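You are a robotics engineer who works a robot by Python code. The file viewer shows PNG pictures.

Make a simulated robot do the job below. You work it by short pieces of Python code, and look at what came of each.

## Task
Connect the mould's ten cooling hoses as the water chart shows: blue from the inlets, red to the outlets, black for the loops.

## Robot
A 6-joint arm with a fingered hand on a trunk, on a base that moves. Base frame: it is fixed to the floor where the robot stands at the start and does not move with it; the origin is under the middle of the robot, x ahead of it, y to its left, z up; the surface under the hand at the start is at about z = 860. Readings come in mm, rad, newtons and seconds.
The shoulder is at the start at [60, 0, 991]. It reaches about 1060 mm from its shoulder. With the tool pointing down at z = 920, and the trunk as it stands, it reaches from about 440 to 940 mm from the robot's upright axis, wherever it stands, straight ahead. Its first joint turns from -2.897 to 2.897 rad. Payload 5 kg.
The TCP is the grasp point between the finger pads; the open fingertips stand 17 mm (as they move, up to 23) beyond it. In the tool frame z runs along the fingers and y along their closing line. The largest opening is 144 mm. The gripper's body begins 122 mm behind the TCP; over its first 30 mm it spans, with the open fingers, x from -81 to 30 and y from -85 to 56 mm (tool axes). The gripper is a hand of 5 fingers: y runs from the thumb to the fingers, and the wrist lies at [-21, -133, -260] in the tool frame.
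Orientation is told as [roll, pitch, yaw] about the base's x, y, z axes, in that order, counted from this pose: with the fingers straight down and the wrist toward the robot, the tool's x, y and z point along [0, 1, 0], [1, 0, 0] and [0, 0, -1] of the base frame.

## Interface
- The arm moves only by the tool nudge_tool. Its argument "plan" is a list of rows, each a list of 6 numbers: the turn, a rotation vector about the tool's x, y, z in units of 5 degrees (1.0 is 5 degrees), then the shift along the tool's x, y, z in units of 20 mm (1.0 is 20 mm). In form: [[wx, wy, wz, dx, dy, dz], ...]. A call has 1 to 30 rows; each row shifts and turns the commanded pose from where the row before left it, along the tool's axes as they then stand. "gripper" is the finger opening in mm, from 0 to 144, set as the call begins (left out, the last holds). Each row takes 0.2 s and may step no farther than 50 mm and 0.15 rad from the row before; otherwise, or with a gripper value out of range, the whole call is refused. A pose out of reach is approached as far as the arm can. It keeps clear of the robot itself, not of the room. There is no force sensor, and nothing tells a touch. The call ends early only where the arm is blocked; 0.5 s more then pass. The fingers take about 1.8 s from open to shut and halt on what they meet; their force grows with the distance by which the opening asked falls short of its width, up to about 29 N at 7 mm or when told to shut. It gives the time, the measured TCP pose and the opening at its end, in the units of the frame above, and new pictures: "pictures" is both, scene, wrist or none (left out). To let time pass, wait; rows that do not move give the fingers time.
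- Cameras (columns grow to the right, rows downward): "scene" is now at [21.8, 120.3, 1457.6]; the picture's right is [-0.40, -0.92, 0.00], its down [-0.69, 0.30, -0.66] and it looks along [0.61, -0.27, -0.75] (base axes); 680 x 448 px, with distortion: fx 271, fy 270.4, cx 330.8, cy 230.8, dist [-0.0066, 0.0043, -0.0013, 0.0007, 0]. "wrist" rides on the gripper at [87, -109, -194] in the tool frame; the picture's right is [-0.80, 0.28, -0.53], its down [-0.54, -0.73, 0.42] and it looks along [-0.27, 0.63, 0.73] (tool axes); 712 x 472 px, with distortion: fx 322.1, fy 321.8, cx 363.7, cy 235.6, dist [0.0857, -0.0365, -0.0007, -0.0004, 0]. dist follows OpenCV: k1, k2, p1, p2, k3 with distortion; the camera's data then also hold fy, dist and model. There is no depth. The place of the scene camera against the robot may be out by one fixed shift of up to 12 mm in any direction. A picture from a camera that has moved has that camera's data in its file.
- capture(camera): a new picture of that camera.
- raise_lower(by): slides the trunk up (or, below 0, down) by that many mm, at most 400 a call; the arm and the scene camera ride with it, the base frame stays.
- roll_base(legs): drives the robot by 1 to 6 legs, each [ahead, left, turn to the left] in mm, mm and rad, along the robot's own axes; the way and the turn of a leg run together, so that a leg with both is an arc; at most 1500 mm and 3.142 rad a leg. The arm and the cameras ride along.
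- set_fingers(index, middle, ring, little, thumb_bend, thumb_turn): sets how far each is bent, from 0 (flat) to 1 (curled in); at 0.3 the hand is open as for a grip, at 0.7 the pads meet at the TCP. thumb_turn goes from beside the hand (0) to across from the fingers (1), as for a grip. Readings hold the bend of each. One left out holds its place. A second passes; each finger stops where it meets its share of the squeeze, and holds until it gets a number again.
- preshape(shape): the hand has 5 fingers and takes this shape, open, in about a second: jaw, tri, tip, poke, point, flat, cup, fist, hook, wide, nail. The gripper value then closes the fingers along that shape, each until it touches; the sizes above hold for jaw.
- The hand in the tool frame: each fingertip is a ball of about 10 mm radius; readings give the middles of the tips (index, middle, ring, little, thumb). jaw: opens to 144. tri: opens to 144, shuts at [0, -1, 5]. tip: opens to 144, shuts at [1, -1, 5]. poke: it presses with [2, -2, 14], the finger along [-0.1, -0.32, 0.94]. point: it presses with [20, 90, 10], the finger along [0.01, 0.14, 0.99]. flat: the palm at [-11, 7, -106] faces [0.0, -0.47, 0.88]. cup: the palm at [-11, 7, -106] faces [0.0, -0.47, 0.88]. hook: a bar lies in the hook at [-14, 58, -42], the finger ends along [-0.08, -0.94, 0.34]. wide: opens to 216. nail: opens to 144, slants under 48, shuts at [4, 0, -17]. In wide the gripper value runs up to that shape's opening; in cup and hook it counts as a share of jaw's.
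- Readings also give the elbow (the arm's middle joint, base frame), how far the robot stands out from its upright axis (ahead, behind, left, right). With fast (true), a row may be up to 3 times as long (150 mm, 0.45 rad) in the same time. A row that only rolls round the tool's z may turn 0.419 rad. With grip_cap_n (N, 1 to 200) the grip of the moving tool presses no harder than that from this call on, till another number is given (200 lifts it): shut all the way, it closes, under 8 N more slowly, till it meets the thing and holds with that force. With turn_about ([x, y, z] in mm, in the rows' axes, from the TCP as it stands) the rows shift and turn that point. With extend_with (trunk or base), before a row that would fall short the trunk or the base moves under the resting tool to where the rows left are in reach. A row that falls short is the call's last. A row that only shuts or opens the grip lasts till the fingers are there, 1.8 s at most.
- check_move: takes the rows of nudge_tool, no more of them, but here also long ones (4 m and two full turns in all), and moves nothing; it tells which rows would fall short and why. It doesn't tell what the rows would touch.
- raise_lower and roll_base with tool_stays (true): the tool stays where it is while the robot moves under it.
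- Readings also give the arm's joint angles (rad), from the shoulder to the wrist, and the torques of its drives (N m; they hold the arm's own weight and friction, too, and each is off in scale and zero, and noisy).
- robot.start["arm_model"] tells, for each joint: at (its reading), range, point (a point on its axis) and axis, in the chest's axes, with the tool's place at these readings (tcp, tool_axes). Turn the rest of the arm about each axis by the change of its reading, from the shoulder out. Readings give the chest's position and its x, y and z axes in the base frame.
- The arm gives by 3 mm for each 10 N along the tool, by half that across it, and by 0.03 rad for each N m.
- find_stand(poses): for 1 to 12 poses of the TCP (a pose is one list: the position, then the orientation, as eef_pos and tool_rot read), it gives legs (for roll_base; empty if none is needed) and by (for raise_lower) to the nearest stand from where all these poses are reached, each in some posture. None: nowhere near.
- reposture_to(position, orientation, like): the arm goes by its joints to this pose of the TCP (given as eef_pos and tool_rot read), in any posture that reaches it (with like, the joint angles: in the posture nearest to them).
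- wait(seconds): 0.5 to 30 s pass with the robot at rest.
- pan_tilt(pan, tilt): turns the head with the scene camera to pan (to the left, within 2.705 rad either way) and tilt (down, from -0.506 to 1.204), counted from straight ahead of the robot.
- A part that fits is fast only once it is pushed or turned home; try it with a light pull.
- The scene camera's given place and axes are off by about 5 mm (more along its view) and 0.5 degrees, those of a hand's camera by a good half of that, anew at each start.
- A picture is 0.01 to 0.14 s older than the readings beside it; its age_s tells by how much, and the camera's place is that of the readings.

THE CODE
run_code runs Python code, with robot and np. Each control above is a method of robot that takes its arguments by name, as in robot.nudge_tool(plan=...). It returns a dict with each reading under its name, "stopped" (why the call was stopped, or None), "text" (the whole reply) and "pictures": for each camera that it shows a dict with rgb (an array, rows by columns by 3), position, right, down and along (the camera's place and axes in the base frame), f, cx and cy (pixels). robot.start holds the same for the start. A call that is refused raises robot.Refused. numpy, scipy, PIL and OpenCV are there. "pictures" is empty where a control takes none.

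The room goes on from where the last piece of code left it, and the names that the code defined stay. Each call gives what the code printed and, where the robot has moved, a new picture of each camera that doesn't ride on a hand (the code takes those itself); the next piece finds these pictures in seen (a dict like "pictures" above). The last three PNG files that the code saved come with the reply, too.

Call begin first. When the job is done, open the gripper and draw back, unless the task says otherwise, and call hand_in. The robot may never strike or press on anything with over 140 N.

Request:
begin()

```text
The code runs in /workdir/runs/start0.
time_s: 0.0
eef_pos: [511.7, -166.0, 1206.4]
tool_rot: [0.001, 0.0, 0.0]
grip_width: 143.7
shape: jaw
bend: [0.3, 0.3, 0.3, 0.3, 0.3, 0.97]
fingertips: [[8.9, 81.1, 5.2], [-15.4, 81.4, 5.9], [-38.7, 82.7, 0.6], [-60.6, 79.7, -26.3], [0.0, -82.7, 2.8]]
joint angles: [0.532, -0.178, 0.0, 1.545, -0.082, 1.443, -0.972]
joint torques: [0.22, -15.34, 1.93, -19.94, 1.1, -1.43, 0.23]
elbow: [37.4, 9.4, 1345.9]
trunk travel left (down, up): [-400.0, 190.0]
robot x, y, heading: [3.8, -4.1, -0.004]
stands out: [620.0, 319.0, 319.0, 319.0]
chest position: [0.1, 0.1, 990.3]
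chest axes: [[1.0, 0.0, -0.0004], [0.0, 1.0, 0.0], [0.0004, 0.0, 1.0]]
head pan, tilt: [-0.412, 0.846]
at 0 s; pictures: scene
```

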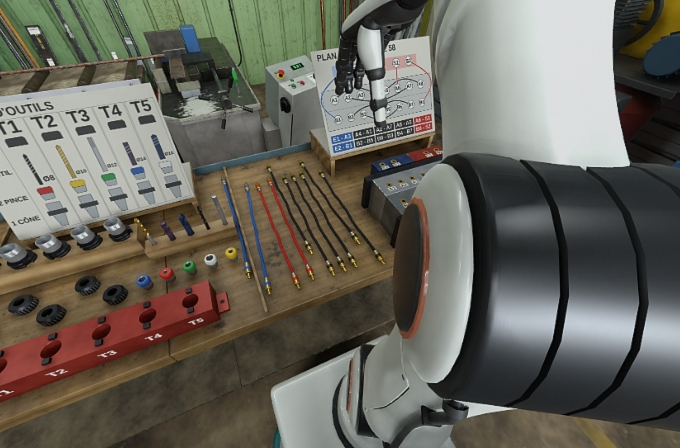

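```python
from PIL import Image
import cv2, json
for k,v in robot.start.items():
    if k!='pictures': print(k, v)
r=robot.capture(camera='wrist')
print(r.keys())
p=r['pictures']['wrist']
print({k:v for k,v in p.items() if k!='rgb'})
Image.fromarray(p['rgb']).resize((1424,944),Image.LANCZOS).save('w.png')
p=robot.start['pictures']['scene']
print({k:v for k,v in p.items() if k!='rgb'})
Image.fromarray(p['rgb']).resize((1360,896),Image.LANCZOS).save('s.png')
```

```text
stopped None
text time_s: 0.0
eef_pos: [511.7, -166.0, 1206.4]
tool_rot: [0.001, 0.0, 0.0]
grip_width: 143.7
shape: jaw
bend: [0.3, 0.3, 0.3, 0.3, 0.3, 0.97]
fingertips: [[8.9, 81.1, 5.2], [-15.4, 81.4, 5.9], [-38.7, 82.7, 0.6], [-60.6, 79.7, -26.3], [0.0, -82.7, 2.8]]
joint angles: [0.532, -0.178, 0.0, 1.545, -0.082, 1.443, -0.972]
joint torques: [0.22, -15.34, 1.93, -19.94, 1.1, -1.43, 0.23]
elbow: [37.4, 9.4, 1345.9]
trunk travel left (down, up): [-400.0, 190.0]
robot x, y, heading: [3.8, -4.1, -0.004]
stands out: [620.0, 319.0, 319.0, 319.0]
chest position: [0.1, 0.1, 990.3]
chest axes: [[1.0, 0.0, -0.0004], [0.0, 1.0, 0.0], [0.0004, 0.0, 1.0]]
head pan, tilt: [-0.412, 0.846]
time_s 0.0
eef_pos [511.7, -166.0, 1206.4]
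tool_rot [0.001, 0.0, 0.0]
grip_width 143.7
shape jaw
bend [0.3, 0.3, 0.3, 0.3, 0.3, 0.97]
fingertips [[8.9, 81.1, 5.2], [-15.4, 81.4, 5.9], [-38.7, 82.7, 0.6], [-60.6, 79.7, -26.3], [0.0, -82.7, 2.8]]
joint angles [0.532, -0.178, 0.0, 1.545, -0.082, 1.443, -0.972]
joint torques [0.22, -15.34, 1.93, -19.94, 1.1, -1.43, 0.23]
elbow [37.4, 9.4, 1345.9]
trunk travel left (down, up) [-400.0, 190.0]
robot x, y, heading [3.8, -4.1, -0.004]
stands out [620.0, 319.0, 319.0, 319.0]
chest position [0.1, 0.1, 990.3]
chest axes [[1.0, 0.0, -0.0004], [0.0, 1.0, 0.0], [0.0004, 0.0, 1.0]]
head pan, tilt [-0.412, 0.846]
arm_model {'at': [0.5325, -0.17802, 0.0, 1.54462, -0.08273, 1.44286, -0.97285], 'range': [[-2.86234, 2.86234], [-1.46608, 2.05949], [0.0, 0.0], [0.03491, 2.56563], [-2.86234, 2.86234], [-2.86234, 2.86234], [-3.00197, 3.00197]], 'point': [[59.7, 0.0, -171.4], [59.6, 0.0, 0.3], [43.4, 9.5, 104.7], [38.7, 12.2, 355.3], [142.5, -49.0, 420.3], [377.9, -187.7, 477.0], [420.0, -187.7, 421.1]], 'axis': [[0.0004, 0.0, -1.0], [0.5077, 0.8615, 0.0002], [0.0, 0.0, 0.0], [0.5077, 0.8615, 0.0002], [0.8435, -0.4972, 0.2032], [0.8726, 0.4874, 0.0317], [0.6022, 0.0, -0.7983]], 'slides': [False, False, False, False, False, False, False], 'tcp': [511.3, -166.4, 216.9], 'tool_axes': [[0.0, 1.0, 0.0], [1.0, 0.0, 0.0005], [0.0005, 0.0, -1.0]]}
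dict_keys(['stopped', 'text', 'taken', 'pictures'])
{'position': array([ 403.7,  -79.5, 1400.3]), 'right': array([ 0.2844, -0.7957,  0.5347]), 'down': array([-0.7261, -0.543 , -0.4219]), 'along': array([ 0.626 , -0.2684, -0.7322]), 'f': 322.1, 'cx': 363.7, 'cy': 235.6, 'fy': 321.8, 'dist': array([ 0.0857, -0.0365, -0.0007, -0.0004,  0.    ]), 'model': 'radial', 'age_s': 0.113}
{'position': array([  21.8,  120.3, 1457.6]), 'right': array([-4.007e-01, -9.162e-01,  2.000e-04]), 'down': array([-0.6869,  0.3003, -0.6618]), 'along': array([ 0.6063, -0.2653, -0.7497]), 'f': 271.0, 'cx': 330.8, 'cy': 230.8, 'fy': 270.4, 'dist': array([-0.0066,  0.0043, -0.0013,  0.0007,  0.    ]), 'model': 'radial', 'age_s': 0.12}
at 0 s; pictures: w.png, s.png
```

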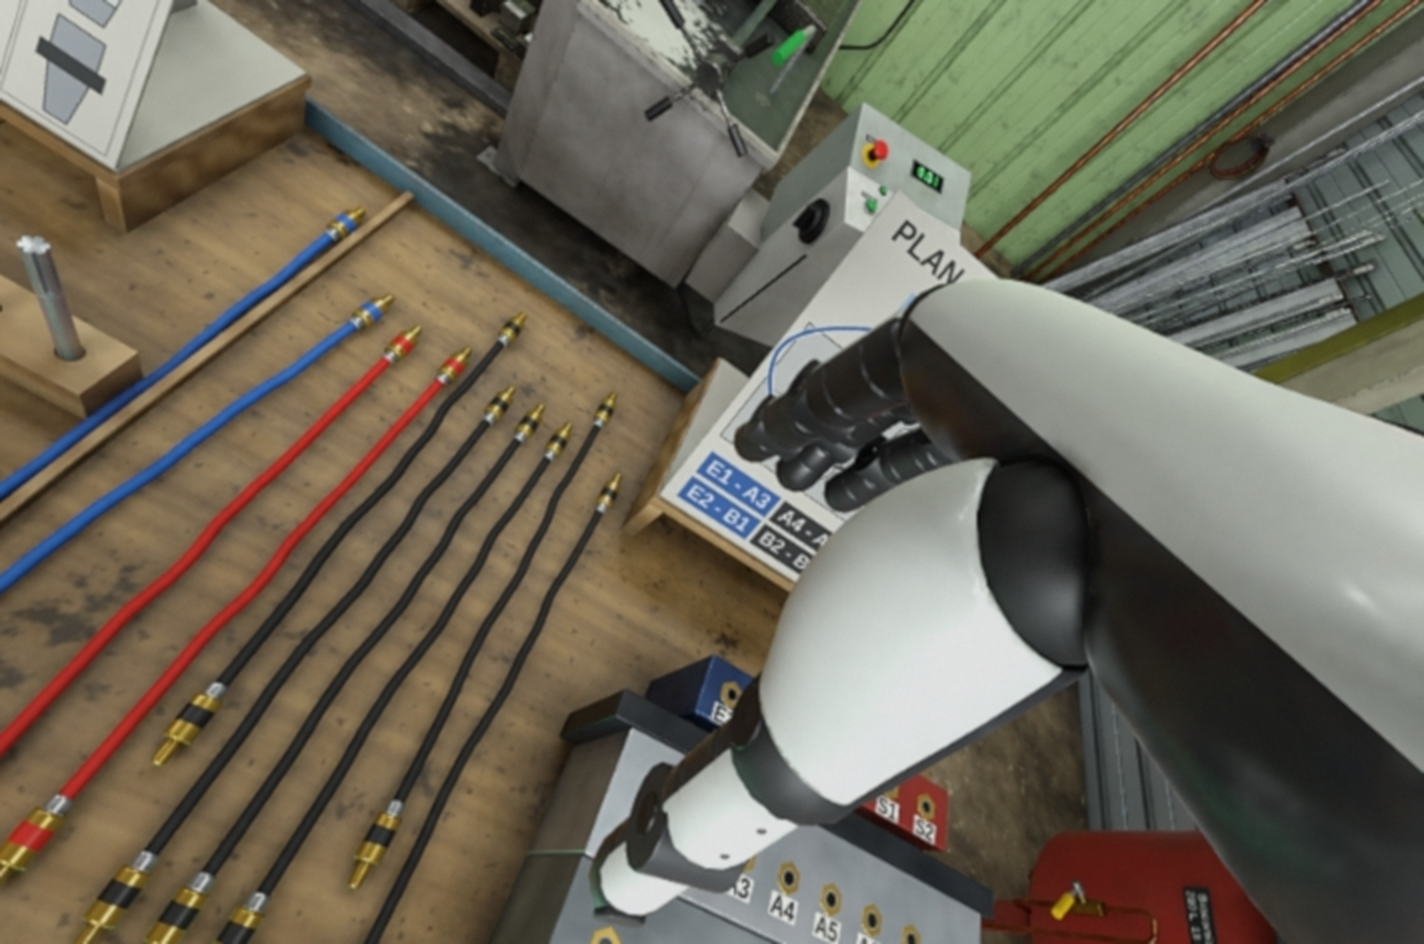

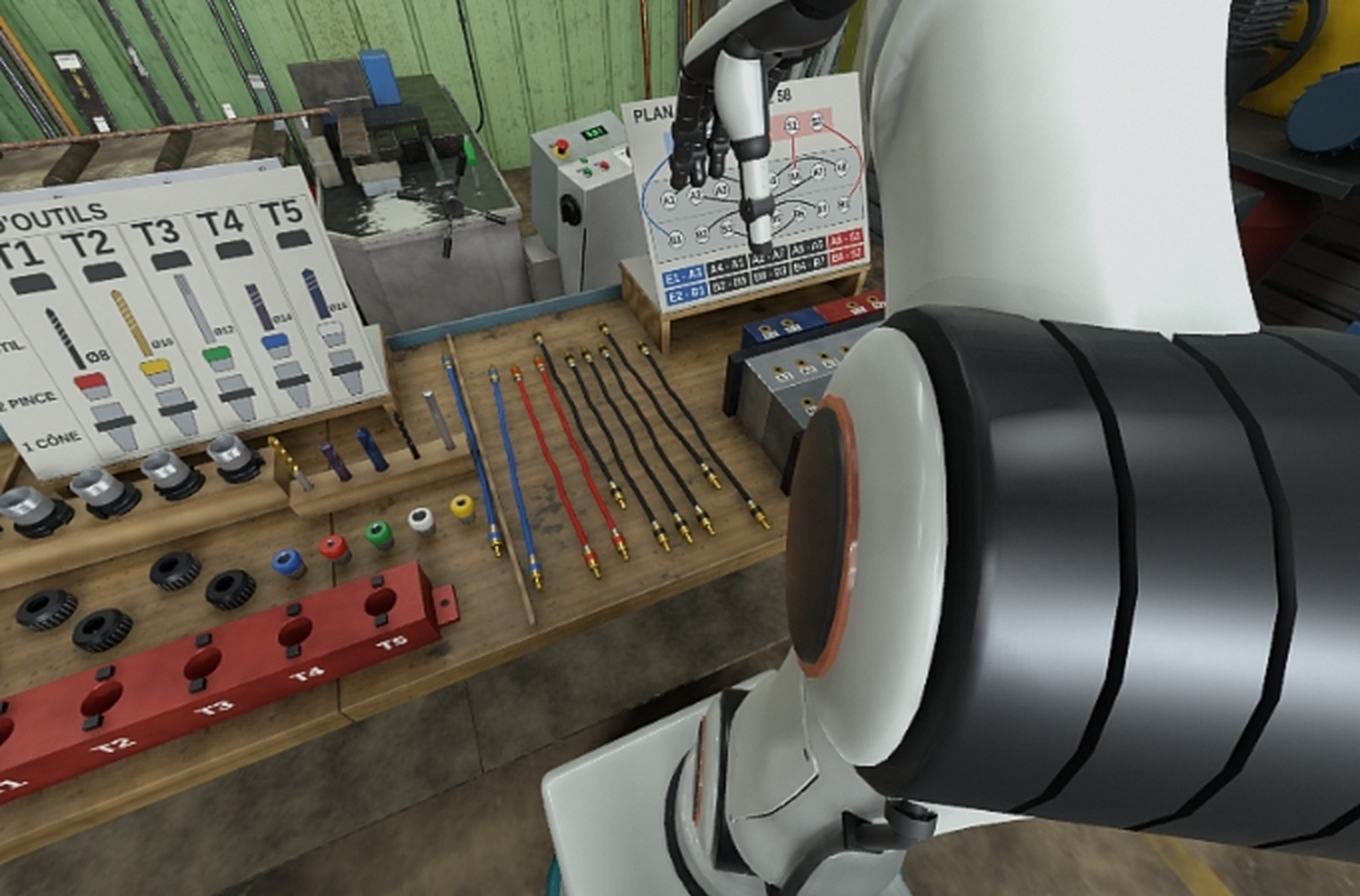

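```python
import time, os
print(os.getcwd())
lib = r'''
import numpy as np, cv2, time
from PIL import Image, ImageDraw
from scipy.spatial.transform import Rotation as Rot
np.set_printoptions(precision=3, suppress=True, linewidth=160)
R0=np.array([[0,1,0],[1,0,0],[0,0,-1.]]).T
def rpy2R(r): return Rot.from_euler('xyz',r).as_matrix()@R0
def R2rpy(R): return Rot.from_matrix(R@R0.T).as_euler('xyz')
def unit(v):
    v=np.array(v,float); return v/np.linalg.norm(v)
def Kmat(c): return np.array([[c['f'],0,c['cx']],[0,c.get('fy',c['f']),c['cy']],[0,0,1.]])
def Rc(c):
    M=np.array([c['right'],c['down'],c['along']],float).T
    u,s,vt=np.linalg.svd(M); return u@vt
def ray(c,uv):
    n=cv2.undistortPointsIter(np.array(uv,float).reshape(-1,1,2),Kmat(c),np.array(c['dist'],float),None,None,(3,50,1e-9)).reshape(-1,2)
    d=np.c_[n,np.ones(len(n))]@Rc(c).T
    d/=np.linalg.norm(d,axis=1)[:,None]
    return d[0] if np.ndim(uv)==1 else d
def onz(c,uv,z):
    d=ray(c,uv); o=np.array(c['position'],float)
    if d.ndim==1: return o+d*(z-o[2])/d[2]
    return o+d*((z-o[2])/d[:,2])[:,None]
def proj(c,P):
    P=np.array(P,float); Q=(P.reshape(-1,3)-c['position'])@Rc(c)
    uv,_=cv2.projectPoints(Q,np.zeros(3),np.zeros(3),Kmat(c),np.array(c['dist'],float))
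    uv=uv.reshape(-1,2); return uv[0] if P.ndim==1 else uv
def tri(obs):
    A=np.zeros((3,3));b=np.zeros(3)
    for c,uv in obs:
        d=ray(c,uv);M=np.eye(3)-np.outer(d,d);A+=M;b+=M@c['position']
    P=np.linalg.solve(A,b)
    return P,[np.round(proj(c,P)-uv,1) for c,uv in obs]
def show(c,name,box=None,s=2,pts=None,grid=False):
    im=Image.fromarray(c['rgb'] if isinstance(c,dict) else c)
    if box is None: box=(0,0,im.width,im.height)
    box=[int(round(b)) for b in box]
    im=im.crop(box).resize((int((box[2]-box[0])*s),int((box[3]-box[1])*s)),Image.BICUBIC)
    d=ImageDraw.Draw(im)
    if grid:
        g=grid if grid is not True else 20
        for x in range((box[0]//g+1)*g,box[2],g):
            X=(x+.5-box[0])*s; d.line([X,0,X,8],fill=(255,255,0)); d.text((X+2,8),str(x),fill=(255,255,0))
        for y in range((box[1]//g+1)*g,box[3],g):
            Y=(y+.5-box[1])*s; d.line([0,Y,8,Y],fill=(255,255,0)); d.text((10,Y-4),str(y),fill=(255,255,0))
    if pts is not None:
        for p in np.array(pts).reshape(-1,2):
            X=(p[0]+.5-box[0])*s;Y=(p[1]+.5-box[1])*s
            d.line([X-4,Y,X+4,Y],fill=(255,0,255));d.line([X,Y-4,X,Y+4],fill=(255,0,255))
    if name: im.save(name)
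    return im
'''
open('lib.py','w').write(lib); exec(lib)
S0=robot.start['pictures']['scene']; W0=r['pictures']['wrist']
print(rpy2R([0.001,0,0]))
# triangulate some features
for a,b in [((620/2,507/2),(160/2,764/2)),((716/2,489/2),(355/2,886/2)),((603/2,322/2),(612/2,394/2)),((447/2,354/2),(365/2,210/2)),((766/2,329/2),(731/2,693/2))]:
    print(tri([(S0,a),(W0,b)]))
for uv in [(533,622),(780,545),(350,720),(620,288),(538,590),(768,528),(725,410),(785,492)]:
    print(uv,onz(S0,np.array(uv)/2,860))
```

```text
/workdir/runs/start0
[[ 0.     1.     0.   ]
 [ 1.     0.     0.001]
 [ 0.001  0.    -1.   ]]
(array([434.687,  -9.086, 877.55 ]), [array([3.1, 0.4]), array([-4.1, -6. ])])
(array([ 413.956, -139.819,  876.12 ]), [array([ 2.4, -0.1]), array([-3.2, -4.4])])
(array([ 844.107, -121.201,  882.459]), [array([-0.2, -0.1]), array([0.2, 0.4])])
(array([869.974, 154.845, 874.103]), [array([0.6, 0.4]), array([-0.4, -1.4])])
(array([ 585.547, -297.507,  982.638]), [array([ 0.4, -0.1]), array([-0.6, -0.6])])
(533, 622) [335.791 146.754 860.   ]
(780, 545) [ 311.313 -173.762  860.   ]
(350, 720) [305.891 348.88  860.   ]
(620, 288) [ 975.388 -203.621  860.   ]
(538, 590) [373.822 130.501 860.   ]
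(768, 528) [ 340.521 -173.329  860.   ]
(725, 410) [ 565.77 -228.81  860.  ]
(785, 492) [ 383.588 -226.767  860.   ]
at 0 s; pictures: none, as the robot has not moved
```

```python
ims=[]
for pan,tilt in [(0.5,1.1),(-1.6,0.9),(-2.5,0.9),(2.0,0.9)]:
    r=robot.pan_tilt(pan=pan,tilt=tilt); ims.append(r['pictures']['scene']['rgb']); print(r['pictures']['scene']['position'])
Image.fromarray(np.vstack([np.hstack(ims[:2]),np.hstack(ims[2:])])).save('a.png')
r=robot.pan_tilt(pan=-0.412,tilt=0.846)
```

```text
[   2.2  189.3 1437.4]
[ -61.9   70.6 1453.1]
[-127.8  104.8 1453.2]
[ -95.   233.2 1453. ]
at 12 s; pictures: scene, a.png
```

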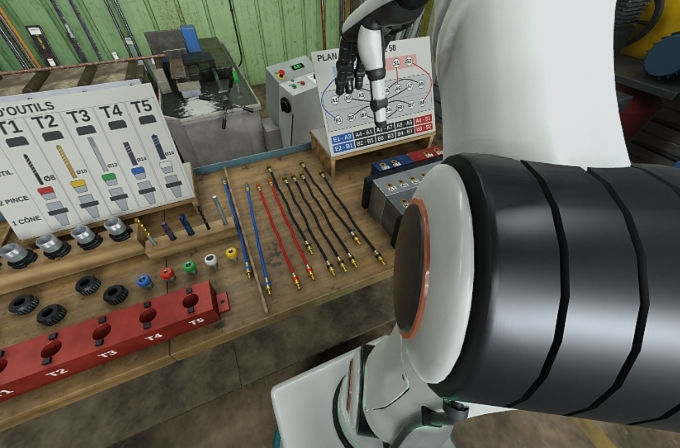

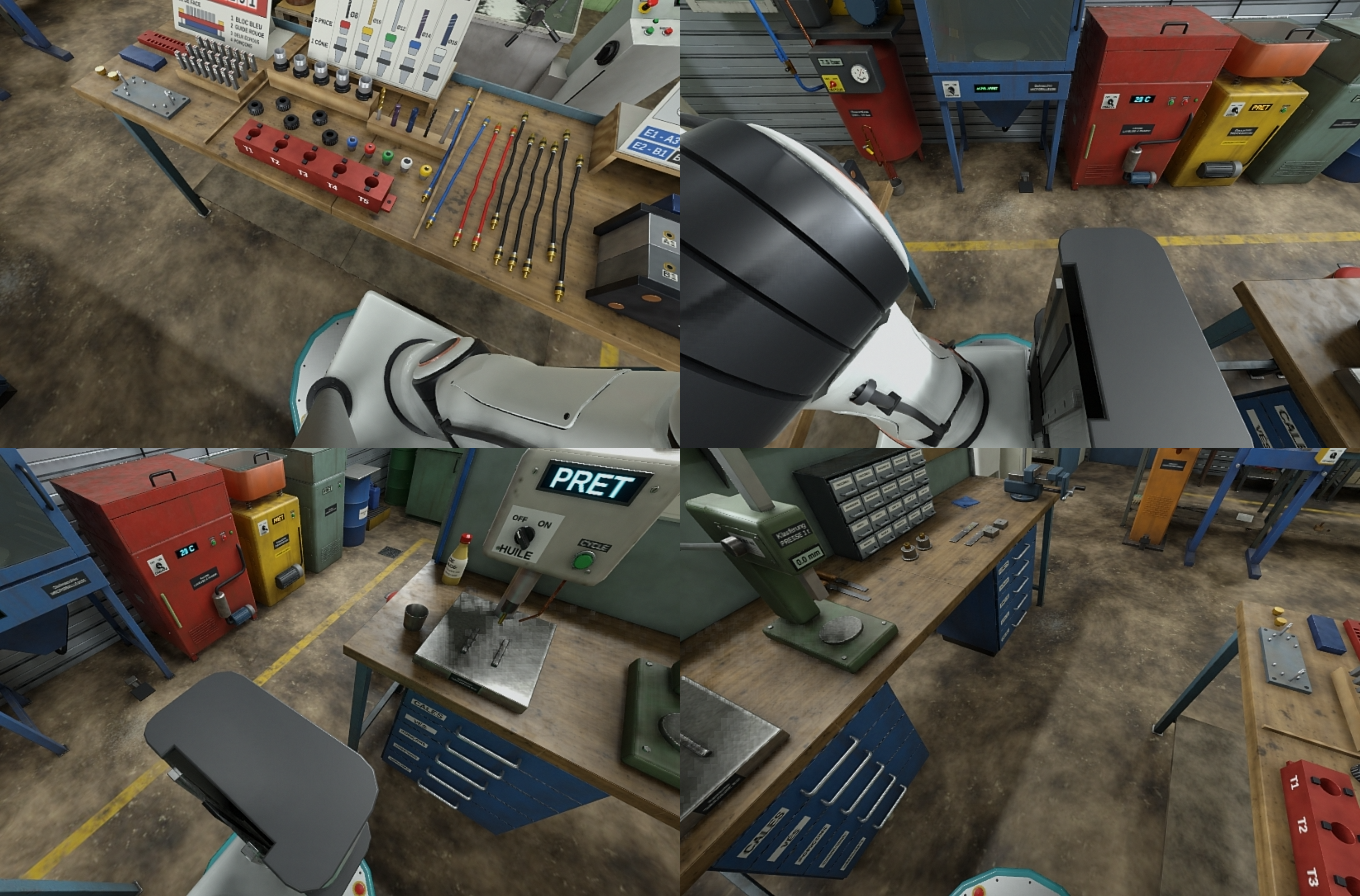

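```python
lib2=r'''
ST={}
def upd(r):
    ST['r']=r; ST['p']=np.array(r['eef_pos'],float); ST['R']=rpy2R(r['tool_rot'])
    if r.get('stopped'): print('STOPPED:',r['stopped'])
    return r
def rows_to(p0,Ra,p1,Rb,step=30,astep=0.12,n=None):
    rv=Rot.from_matrix(Ra.T@Rb).as_rotvec()
    if n is None: n=int(max(1,np.ceil(np.linalg.norm(p1-p0)/step-1e-6),np.ceil(np.linalg.norm(rv)/astep-1e-6)))
    rows=[];R=Ra.copy()
    for i in range(n):
        d=R.T@(p1-p0)/n
        rows.append([float(x) for x in list(rv/n/np.radians(5))+list(d/20)])
        R=R@Rot.from_rotvec(rv/n).as_matrix()
    return rows
def state():
    r=ST['r']
    print('t',r['time_s'],'p',ST['p'],'rpy',np.array(r['tool_rot']),'w',r['grip_width'],'q',np.array(r['joint angles']),'base',r['robot x, y, heading'],'chest',r['chest position'])
def cap(cam='wrist'): return robot.capture(camera=cam)['pictures'][cam]
'''
open('lib2.py','w').write(lib2); exec(lib2)
r=upd(robot.roll_base(legs=[[-80,-450,0]])); state()
r=upd(robot.pan_tilt(pan=0.0,tilt=0.8)); S1=r['pictures']['scene']; show(S1,'s.png')
W1=cap(); show(W1,'w.png'); print(r['text'])
```

```text
t 15.0 p [ 434.7 -608.1 1208. ] rpy [ 0.003 -0.001  0.005] w 143.7 q [ 0.532 -0.178  0.     1.545 -0.082  1.443 -0.972] base [-79.4, -445.6, 0.003] chest [-78.1, -443.9, 990.2]
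time_s: 16.3
eef_pos: [435.7, -609.4, 1207.8]
tool_rot: [0.003, -0.001, 0.005]
grip_width: 143.7
shape: jaw
bend: [0.3, 0.3, 0.3, 0.3, 0.3, 0.97]
fingertips: [[8.9, 81.1, 5.2], [-15.4, 81.4, 5.9], [-38.7, 82.7, 0.6], [-60.6, 79.7, -26.3], [0.0, -82.7, 2.8]]
joint angles: [0.532, -0.178, 0.0, 1.545, -0.084, 1.443, -0.972]
joint torques: [-0.04, -15.38, 1.84, -20.14, 1.11, -1.39, 0.23]
elbow: [-41.3, -432.3, 1345.0]
trunk travel left (down, up): [-400.0, 190.0]
robot x, y, heading: [-79.3, -445.7, 0.003]
stands out: [620.0, 319.0, 319.0, 319.0]
chest position: [-78.0, -444.2, 990.2]
chest axes: [[1.0, 0.0046, -0.0004], [-0.0046, 1.0, 0.0], [0.0004, 0.0, 1.0]]
head pan, tilt: [0.0, 0.798]
at 16 s; pictures: scene, s.png, w.png
```

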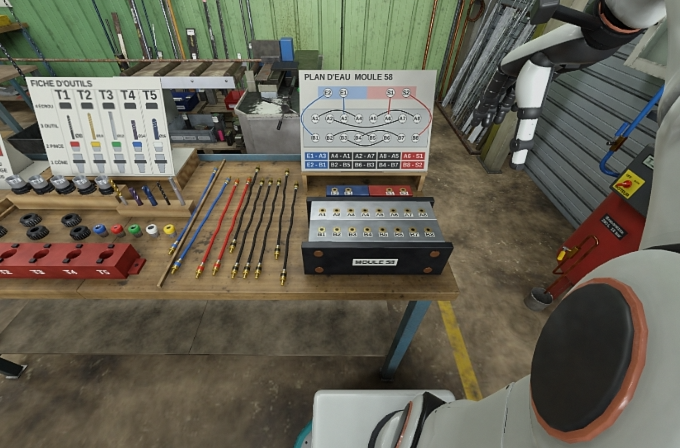

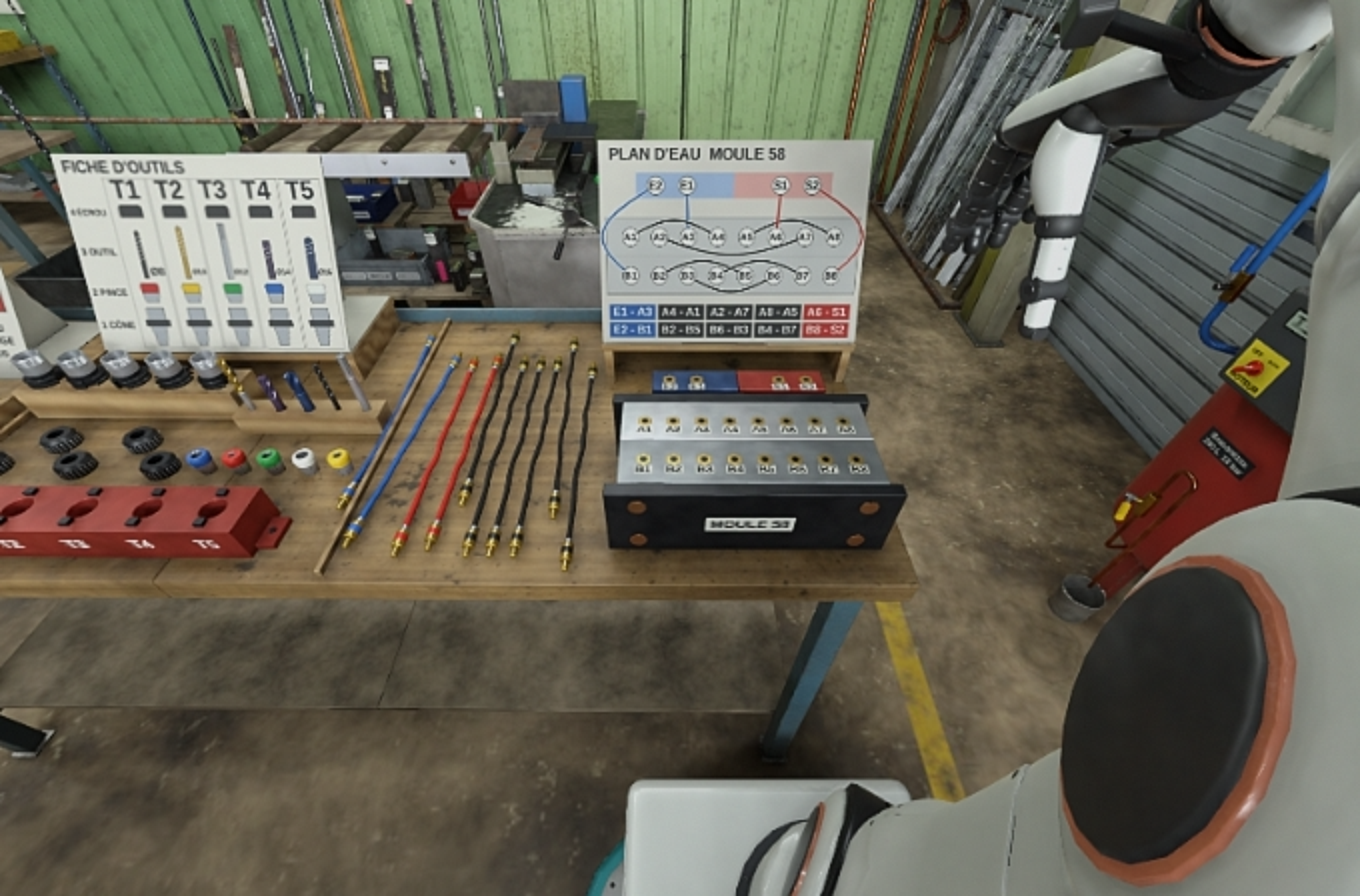

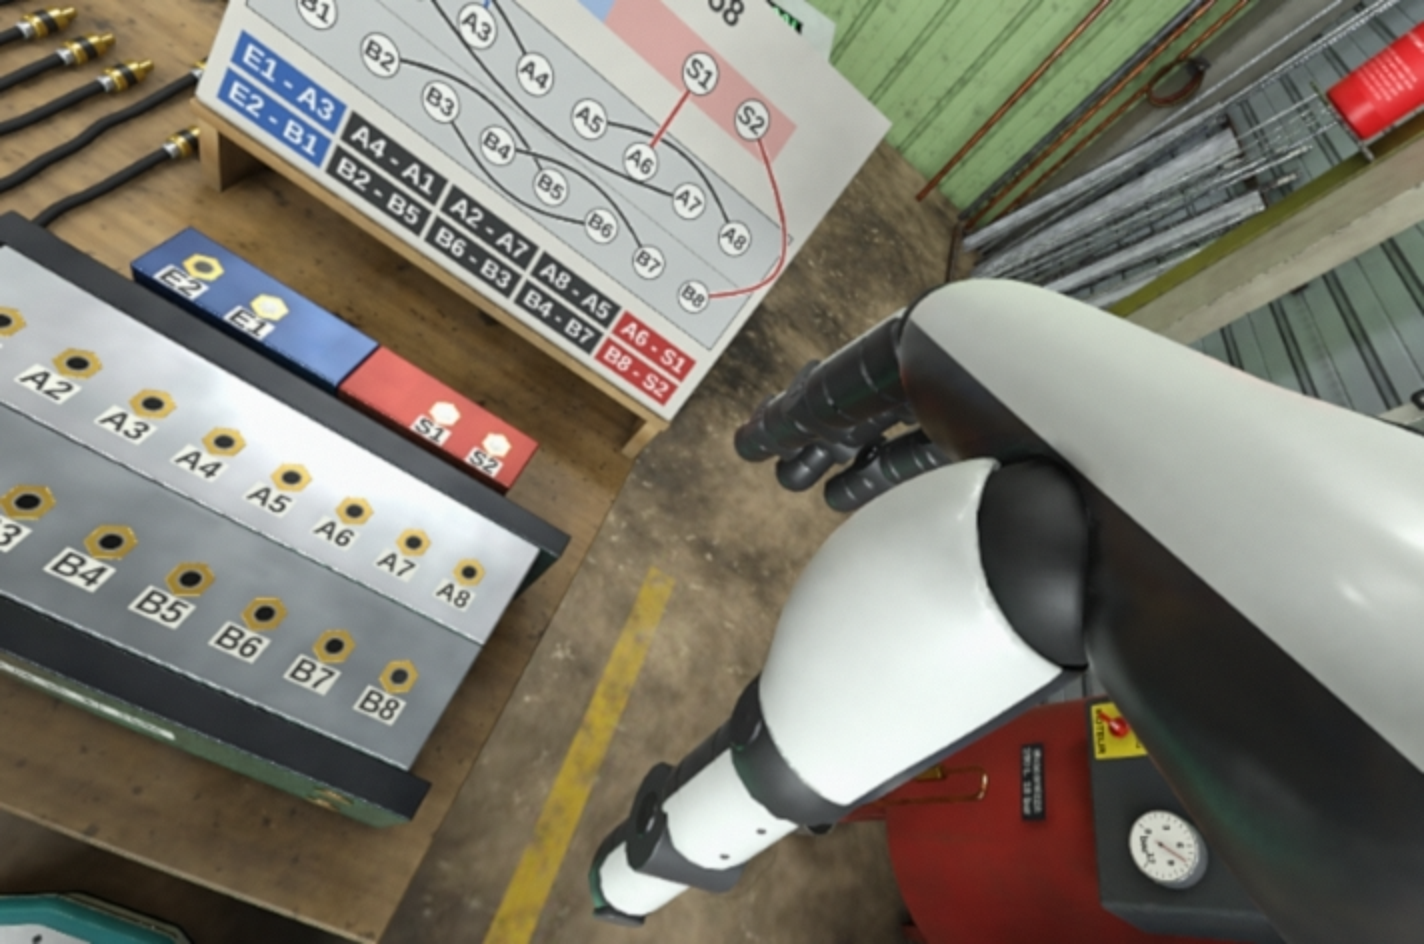

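```python
def nud(rows,**k):
    r=None
    for i in range(0,len(rows),30):
        r=upd(robot.nudge_tool(plan=rows[i:i+30],**k))
        if r.get('stopped'): break
    return r
def go(p,R=None,step=30,astep=0.12,**k):
    p=np.array(p,float); R=ST['R'] if R is None else R
    return nud(rows_to(ST['p'],ST['R'],p,R,step,astep),**k)
r=go([480,-420,1200],rpy2R([0,0,0])); state()
ims=[];ws=[]
for sh in ['tip','tri','nail']:
    r=upd(robot.preshape(shape=sh)); print(sh,r['bend'],r['fingertips'])
    for g in [30,12]:
        r=upd(robot.nudge_tool(plan=[[0]*6],gripper=g,pictures='both')); print(g,r['grip_width'],r['bend'],r['fingertips'])
    ims.append(np.array(show(r['pictures']['scene'],None,(300,0,560,200),2))); ws.append(np.array(show(r['pictures']['wrist'],None,(192,72,712,472),1)))
Image.fromarray(np.vstack([np.hstack(ims),np.hstack(ws)])).save('a.png'); state()
```

```text
t 18.7 p [ 477.8 -418.1 1199.1] rpy [ 0.003 -0.001  0.005] w 143.7 q [-0.007 -0.206  0.     1.592 -0.372  1.311 -0.36 ] base [-79.4, -445.6, 0.003] chest [-78.0, -443.8, 990.2]
tip [0.31, 0.92, 0.92, 0.93, 0.31, 0.97] [[0.0, 81.4, 3.6], [-11.9, -4.7, -64.4], [-35.5, -11.1, -71.1], [-51.7, -13.3, -80.6], [0.0, -82.7, 2.8]]
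30 28.8 [0.62, 0.93, 0.95, 0.96, 0.62, 1.0] [[1.1, 23.1, 4.8], [-12.6, -5.1, -66.7], [-35.6, -9.5, -77.9], [-51.5, -10.9, -86.3], [0.5, -25.0, 4.0]]
12 11.1 [0.71, 0.96, 0.98, 0.99, 0.68, 1.0] [[2.2, 9.3, 2.9], [-11.8, -5.0, -73.8], [-35.4, -9.8, -84.7], [-51.0, -11.0, -92.8], [0.0, -8.0, 1.8]]
tri [0.3, 0.33, 0.95, 0.96, 0.31, 0.97] [[11.3, 80.9, 5.3], [-12.7, 77.0, 6.4], [-35.4, -9.7, -79.0], [-51.2, -12.3, -87.9], [-0.9, -82.1, 2.1]]
30 29.4 [0.62, 0.61, 0.95, 0.96, 0.62, 1.0] [[12.0, 25.4, 6.7], [-12.7, 25.3, 6.3], [-35.8, -10.6, -78.1], [-51.8, -12.9, -86.4], [-0.1, -26.0, 3.7]]
12 11.8 [0.7, 0.71, 0.96, 0.98, 0.76, 1.0] [[11.6, 11.2, 3.4], [-11.3, 10.5, 2.7], [-35.3, -10.0, -82.0], [-51.1, -10.7, -90.9], [1.4, -7.1, 1.4]]
nail [0.32, 0.92, 0.95, 0.96, 0.3, 0.97] [[1.3, 77.1, 6.1], [-13.0, -6.7, -63.2], [-36.6, -9.9, -78.7], [-51.9, -12.3, -87.8], [-0.8, -82.2, 3.4]]
30 30.6 [0.71, 0.93, 0.95, 0.96, 0.48, 1.0] [[2.3, 24.7, -16.3], [-13.8, -5.6, -67.0], [-35.4, -10.7, -79.4], [-51.9, -12.3, -87.8], [3.6, -26.8, -18.3]]
12 13.2 [0.73, 0.93, 0.95, 0.96, 0.51, 1.0] [[3.4, 15.9, -16.2], [-11.9, -6.2, -66.8], [-35.4, -10.7, -79.4], [-51.9, -12.3, -87.8], [3.1, -17.9, -18.1]]
t 33.1 p [ 477.8 -418.1 1199.2] rpy [ 0.003 -0.001  0.005] w 13.2 q [-0.007 -0.206  0.     1.59  -0.372  1.311 -0.36 ] base [-79.3, -445.6, 0.003] chest [-78.0, -443.8, 990.2]
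at 33 s; pictures: scene, a.png
```

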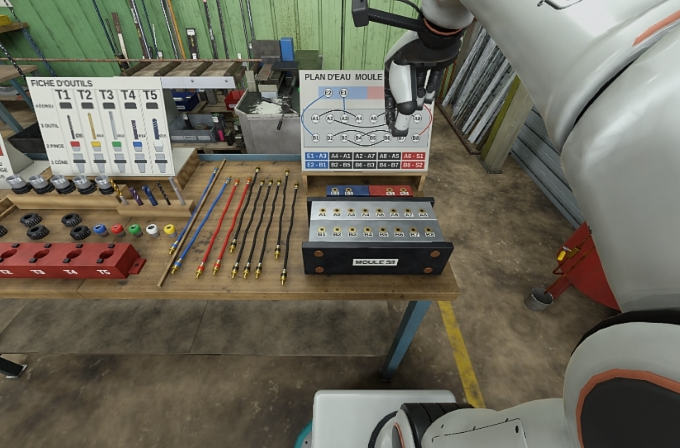

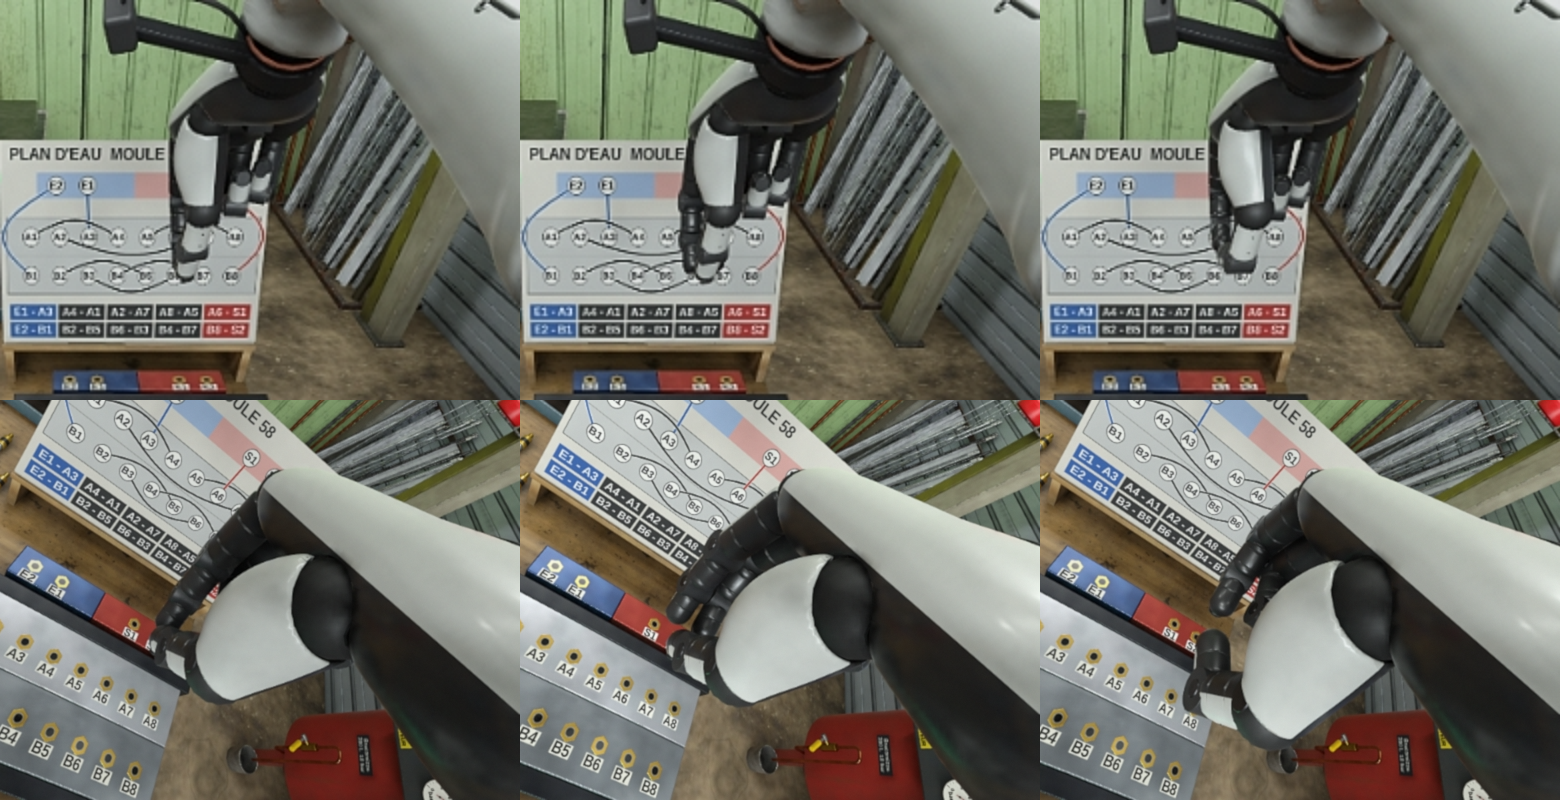

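```python
lib3=r'''
AM=robot.start['arm_model']
JI=[0,1,3,4,5,6]
AT=np.array(AM['at']);PT=np.array(AM['point']);AX=np.array(AM['axis']);RG=np.array(AM['range'])
TCP0=np.array(AM['tcp']);TR0=np.array(AM['tool_axes']).T
u_,s_,vt_=np.linalg.svd(TR0);TR0=u_@vt_
def rodr(a,t):
    a=a/np.linalg.norm(a);K=np.array([[0,-a[2],a[1]],[a[2],0,-a[0]],[-a[1],a[0],0]])
    return np.eye(3)+np.sin(t)*K+(1-np.cos(t))*K@K
def fk(q,full=False):
    R=np.eye(3);t=np.zeros(3);pts=[];axs=[]
    for j in JI:
        pts.append(R@PT[j]+t);axs.append(R@AX[j]/np.linalg.norm(AX[j]))
        Rj=rodr(AX[j],q[j]-AT[j]); t=R@(PT[j]-Rj@PT[j])+t; R=R@Rj
    p=R@TCP0+t
    if full: return p,R@TR0,np.array(pts),np.array(axs)
    return p,R@TR0
def chest(r=None):
    r=r or ST['r']; M=np.array(r['chest axes']).T; u,s,vt=np.linalg.svd(M)
    return np.array(r['chest position'],float),u@vt
def ik(p,R,q0,ch=None,it=60):
    cp,cR=ch or chest(); p=cR.T@(np.array(p)-cp);R=cR.T@R;q=np.array(q0,float)
    for i in range(it):
        pp,RR,pts,axs=fk(q,True)
        e=np.r_[(p-pp)/300,Rot.from_matrix(R@RR.T).as_rotvec()]
        if np.linalg.norm(e)<1e-5: break
        J=np.r_[np.cross(axs,pp-pts).T/300,axs.T]
        dq=J.T@np.linalg.solve(J@J.T+1e-4*np.eye(6),e)
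        m=np.abs(dq).max()
        if m>0.3: dq*=0.3/m
        q[JI]+=dq; q=np.clip(q,RG[:,0],RG[:,1])
    return q,np.linalg.norm(e)
'''
open('lib3.py','w').write(lib3); exec(lib3)
cp,cR=chest(); p,R=fk(np.array(ST['r']['joint angles'])); print(cR@p+cp,ST['p'],R2rpy(cR@R))
def h(*a): return np.array(a)/2-0.25
for n,a,b in [('A2',(673,421),(77,362)),('A8',(846,421),(469,572)),('B3',(705,459),(29,501)),('B8',(858,459),(398,676)),('E2',(669,381),(203,267)),('S2',(807,381),(496,445))]:
    print(n,tri([(S1,h(*a)),(W1,h(*b))]))
for uv in [(431,337),(338,508),(457,355),(345,547),(475,357),(394,555),(499,355),(428,550),(516,335),(463,505),(525,358),(466,555),(542,358),(489,556),(558,358),(513,556),(574,338),(553,519),(593,366),(565,571)]:
    print(uv,onz(S1,h(*uv),870))
for uv in [(610,548),(883,548),(917,585),(318,572),(448,320)]: print(uv,onz(S1,h(*uv),862))
r=upd(robot.pan_tilt(pan=2.7,tilt=1.1)); SB=r['pictures']['scene']; show(SB,'a.png',s=1.5,grid=50)
r=upd(robot.pan_tilt(pan=0,tilt=0.8))
```

```text
[ 476.524 -417.475 1199.081] [ 477.8 -418.1 1199.2] [-0.001  0.     0.005]
A2 (array([ 498.072, -305.222,  975.854]), [array([1.4, 1.5]), array([-2. , -5.2])])
A8 (array([ 494.443, -534.313,  982.84 ]), [array([1.2, 0.6]), array([-1.1, -2.5])])
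B3 (array([ 425.985, -344.795,  976.853]), [array([1.7, 1.5]), array([-2.4, -5.4])])
B8 (array([ 423.938, -533.578,  982.226]), [array([1.5, 0.7]), array([-1.6, -3.2])])
E2 (array([ 590.771, -299.459,  972.801]), [array([1. , 1.2]), array([-1.2, -3.9])])
S2 (array([ 588.638, -500.872,  976.504]), [array([1.1, 0.8]), array([-0.9, -2.6])])
(431, 337) [872.234 170.244 870.   ]
(338, 508) [436.671 170.659 870.   ]
(457, 355) [811.054 102.4   870.   ]
(345, 547) [370.043 133.258 870.   ]
(475, 357) [804.665  66.687 870.   ]
(394, 555) [357.777  63.721 870.   ]
(499, 355) [811.342  22.821 870.   ]
(428, 550) [365.958  21.529 870.   ]
(516, 335) [879.935   3.801 870.   ]
(463, 505) [443.227  -4.727 870.   ]
(525, 358) [801.765 -28.163 870.   ]
(466, 555) [358.367 -30.688 870.   ]
(542, 358) [801.877 -60.117 870.   ]
(489, 556) [356.979 -61.175 870.   ]
(558, 358) [801.98 -90.18 870.  ]
(513, 556) [357.158 -92.557 870.   ]
(574, 338) [ 869.624 -112.301  870.   ]
(553, 519) [ 418.736 -136.029  870.   ]
(593, 366) [ 776.834 -158.267  870.   ]
(565, 571) [ 334.605 -163.441  870.   ]
(610, 548) [ 376.106 -217.425  862.   ]
(883, 548) [ 377.284 -582.909  862.   ]
(917, 585) [ 320.488 -610.082  862.   ]
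(318, 572) [336.266 157.829 862.   ]
(448, 320) [948.488 160.256 862.   ]
at 39 s; pictures: scene, a.png
```

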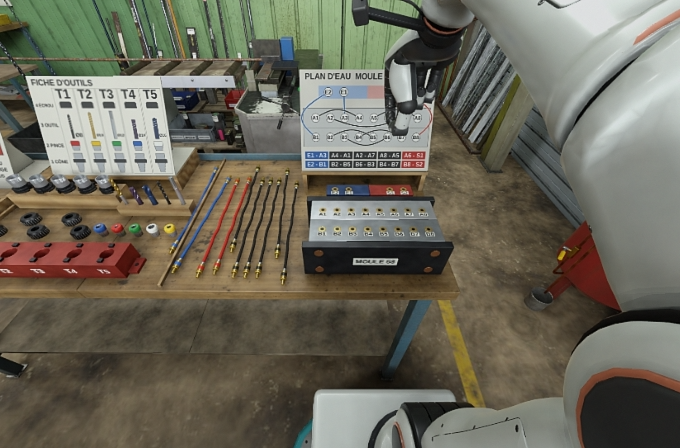

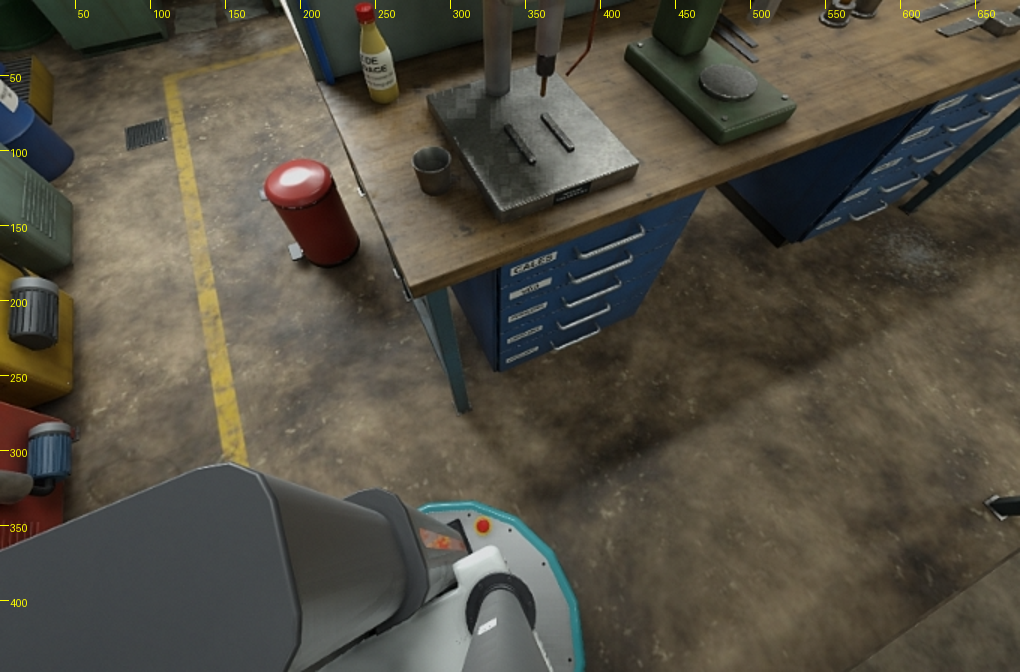

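```python
for uv in [(272,192),(470,115),(310,273)]: print(onz(SB,uv,860),onz(SB,uv,0))
r=upd(robot.preshape(shape='tip'))
r=upd(robot.roll_base(legs=[[-90,60,0]])); state()
CAL=[]
def snap(tag=''):
    r=robot.wait(seconds=0.5); upd(r)
    w=cap('wrist'); w['p']=ST['p'].copy(); w['R']=ST['R'].copy(); w['q']=np.array(r['joint angles']); w['rd']={k:v for k,v in r.items() if k not in('pictures','text')}
    return w
poses=[([480,-540,1130],[0,0,0]),([520,-470,1090],[0,0,0]),([560,-480,1100],[0,0.2,-0.4]),([500,-480,1100],[-0.3,0,0]),([450,-430,1120],[-0.3,0.1,-0.6])]
for p,e in poses:
    q,err=ik(p,rpy2R(e),ST['r']['joint angles']); print(q,err)
    go(p,rpy2R(e),gripper=30); w=snap(); CAL.append(w); state()
Image.fromarray(np.vstack([np.hstack([c['rgb'] for c in CAL[:2]]),np.hstack([c['rgb'] for c in CAL[2:4]]),np.hstack([CAL[4]['rgb']]*2)])).save('a.png')
```

```text
[-635.634 -222.942  860.   ] [-1281.243  -169.842     0.   ]
[-647.97   421.186  860.   ] [-1311.951  1433.508     0.   ]
[-393.306 -220.041  860.   ] [-678.045 -162.619    0.   ]
t 41.2 p [ 387.9 -359.  1200.3] rpy [ 0.003 -0.001  0.005] w 129.1 q [-0.007 -0.206  0.     1.59  -0.372  1.311 -0.36 ] base [-167.2, -383.9, 0.007] chest [-167.4, -384.8, 990.7]
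[ 0.376  0.114  0.     1.426 -0.062  1.181 -0.767] 3.3167340010052524e-07
t 43.9 p [ 482.9 -538.9 1126.8] rpy [-0.001  0.005  0.001] w 27.6 q [ 0.372  0.117  0.     1.426 -0.066  1.178 -0.763] base [-167.3, -383.8, 0.007] chest [-167.0, -385.3, 990.7]
[ 0.216  0.155  0.     1.471 -0.113  1.036 -0.552] 1.832886780752893e-07
t 45.5 p [ 519.8 -471.5 1092.8] rpy [-0.005 -0.002 -0.001] w 27.6 q [ 0.22   0.148  0.     1.475 -0.115  1.038 -0.557] base [-167.3, -383.8, 0.007] chest [-166.9, -385.1, 990.7]
[ 0.147  0.453  0.     0.993 -0.552  1.502 -0.168] 1.8689231174454416e-06
t 47.3 p [ 558.3 -480.4 1098.8] rpy [ 0.003  0.198 -0.405] w 27.6 q [ 0.147  0.44   0.     1.012 -0.548  1.492 -0.157] base [-167.3, -383.8, 0.007] chest [-165.5, -384.7, 990.4]
[ 0.087  0.065  0.     1.566 -0.513  0.985 -0.343] 4.215232548872709e-08
t 49.2 p [ 499.3 -479.2 1100.1] rpy [-0.298  0.003  0.008] w 27.6 q [ 0.087  0.066  0.     1.562 -0.506  0.99  -0.356] base [-167.3, -383.8, 0.007] chest [-165.9, -384.6, 990.4]
[-0.118  0.159  0.     1.377 -1.05   1.627  0.172] 5.965770565492813e-09
t 51.5 p [ 450.1 -429.2 1121.2] rpy [-0.298  0.099 -0.603] w 27.6 q [-0.119  0.164  0.     1.37  -1.051  1.632  0.173] base [-167.3, -383.8, 0.007] chest [-165.9, -384.4, 990.4]
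at 51 s; pictures: scene, a.png
```

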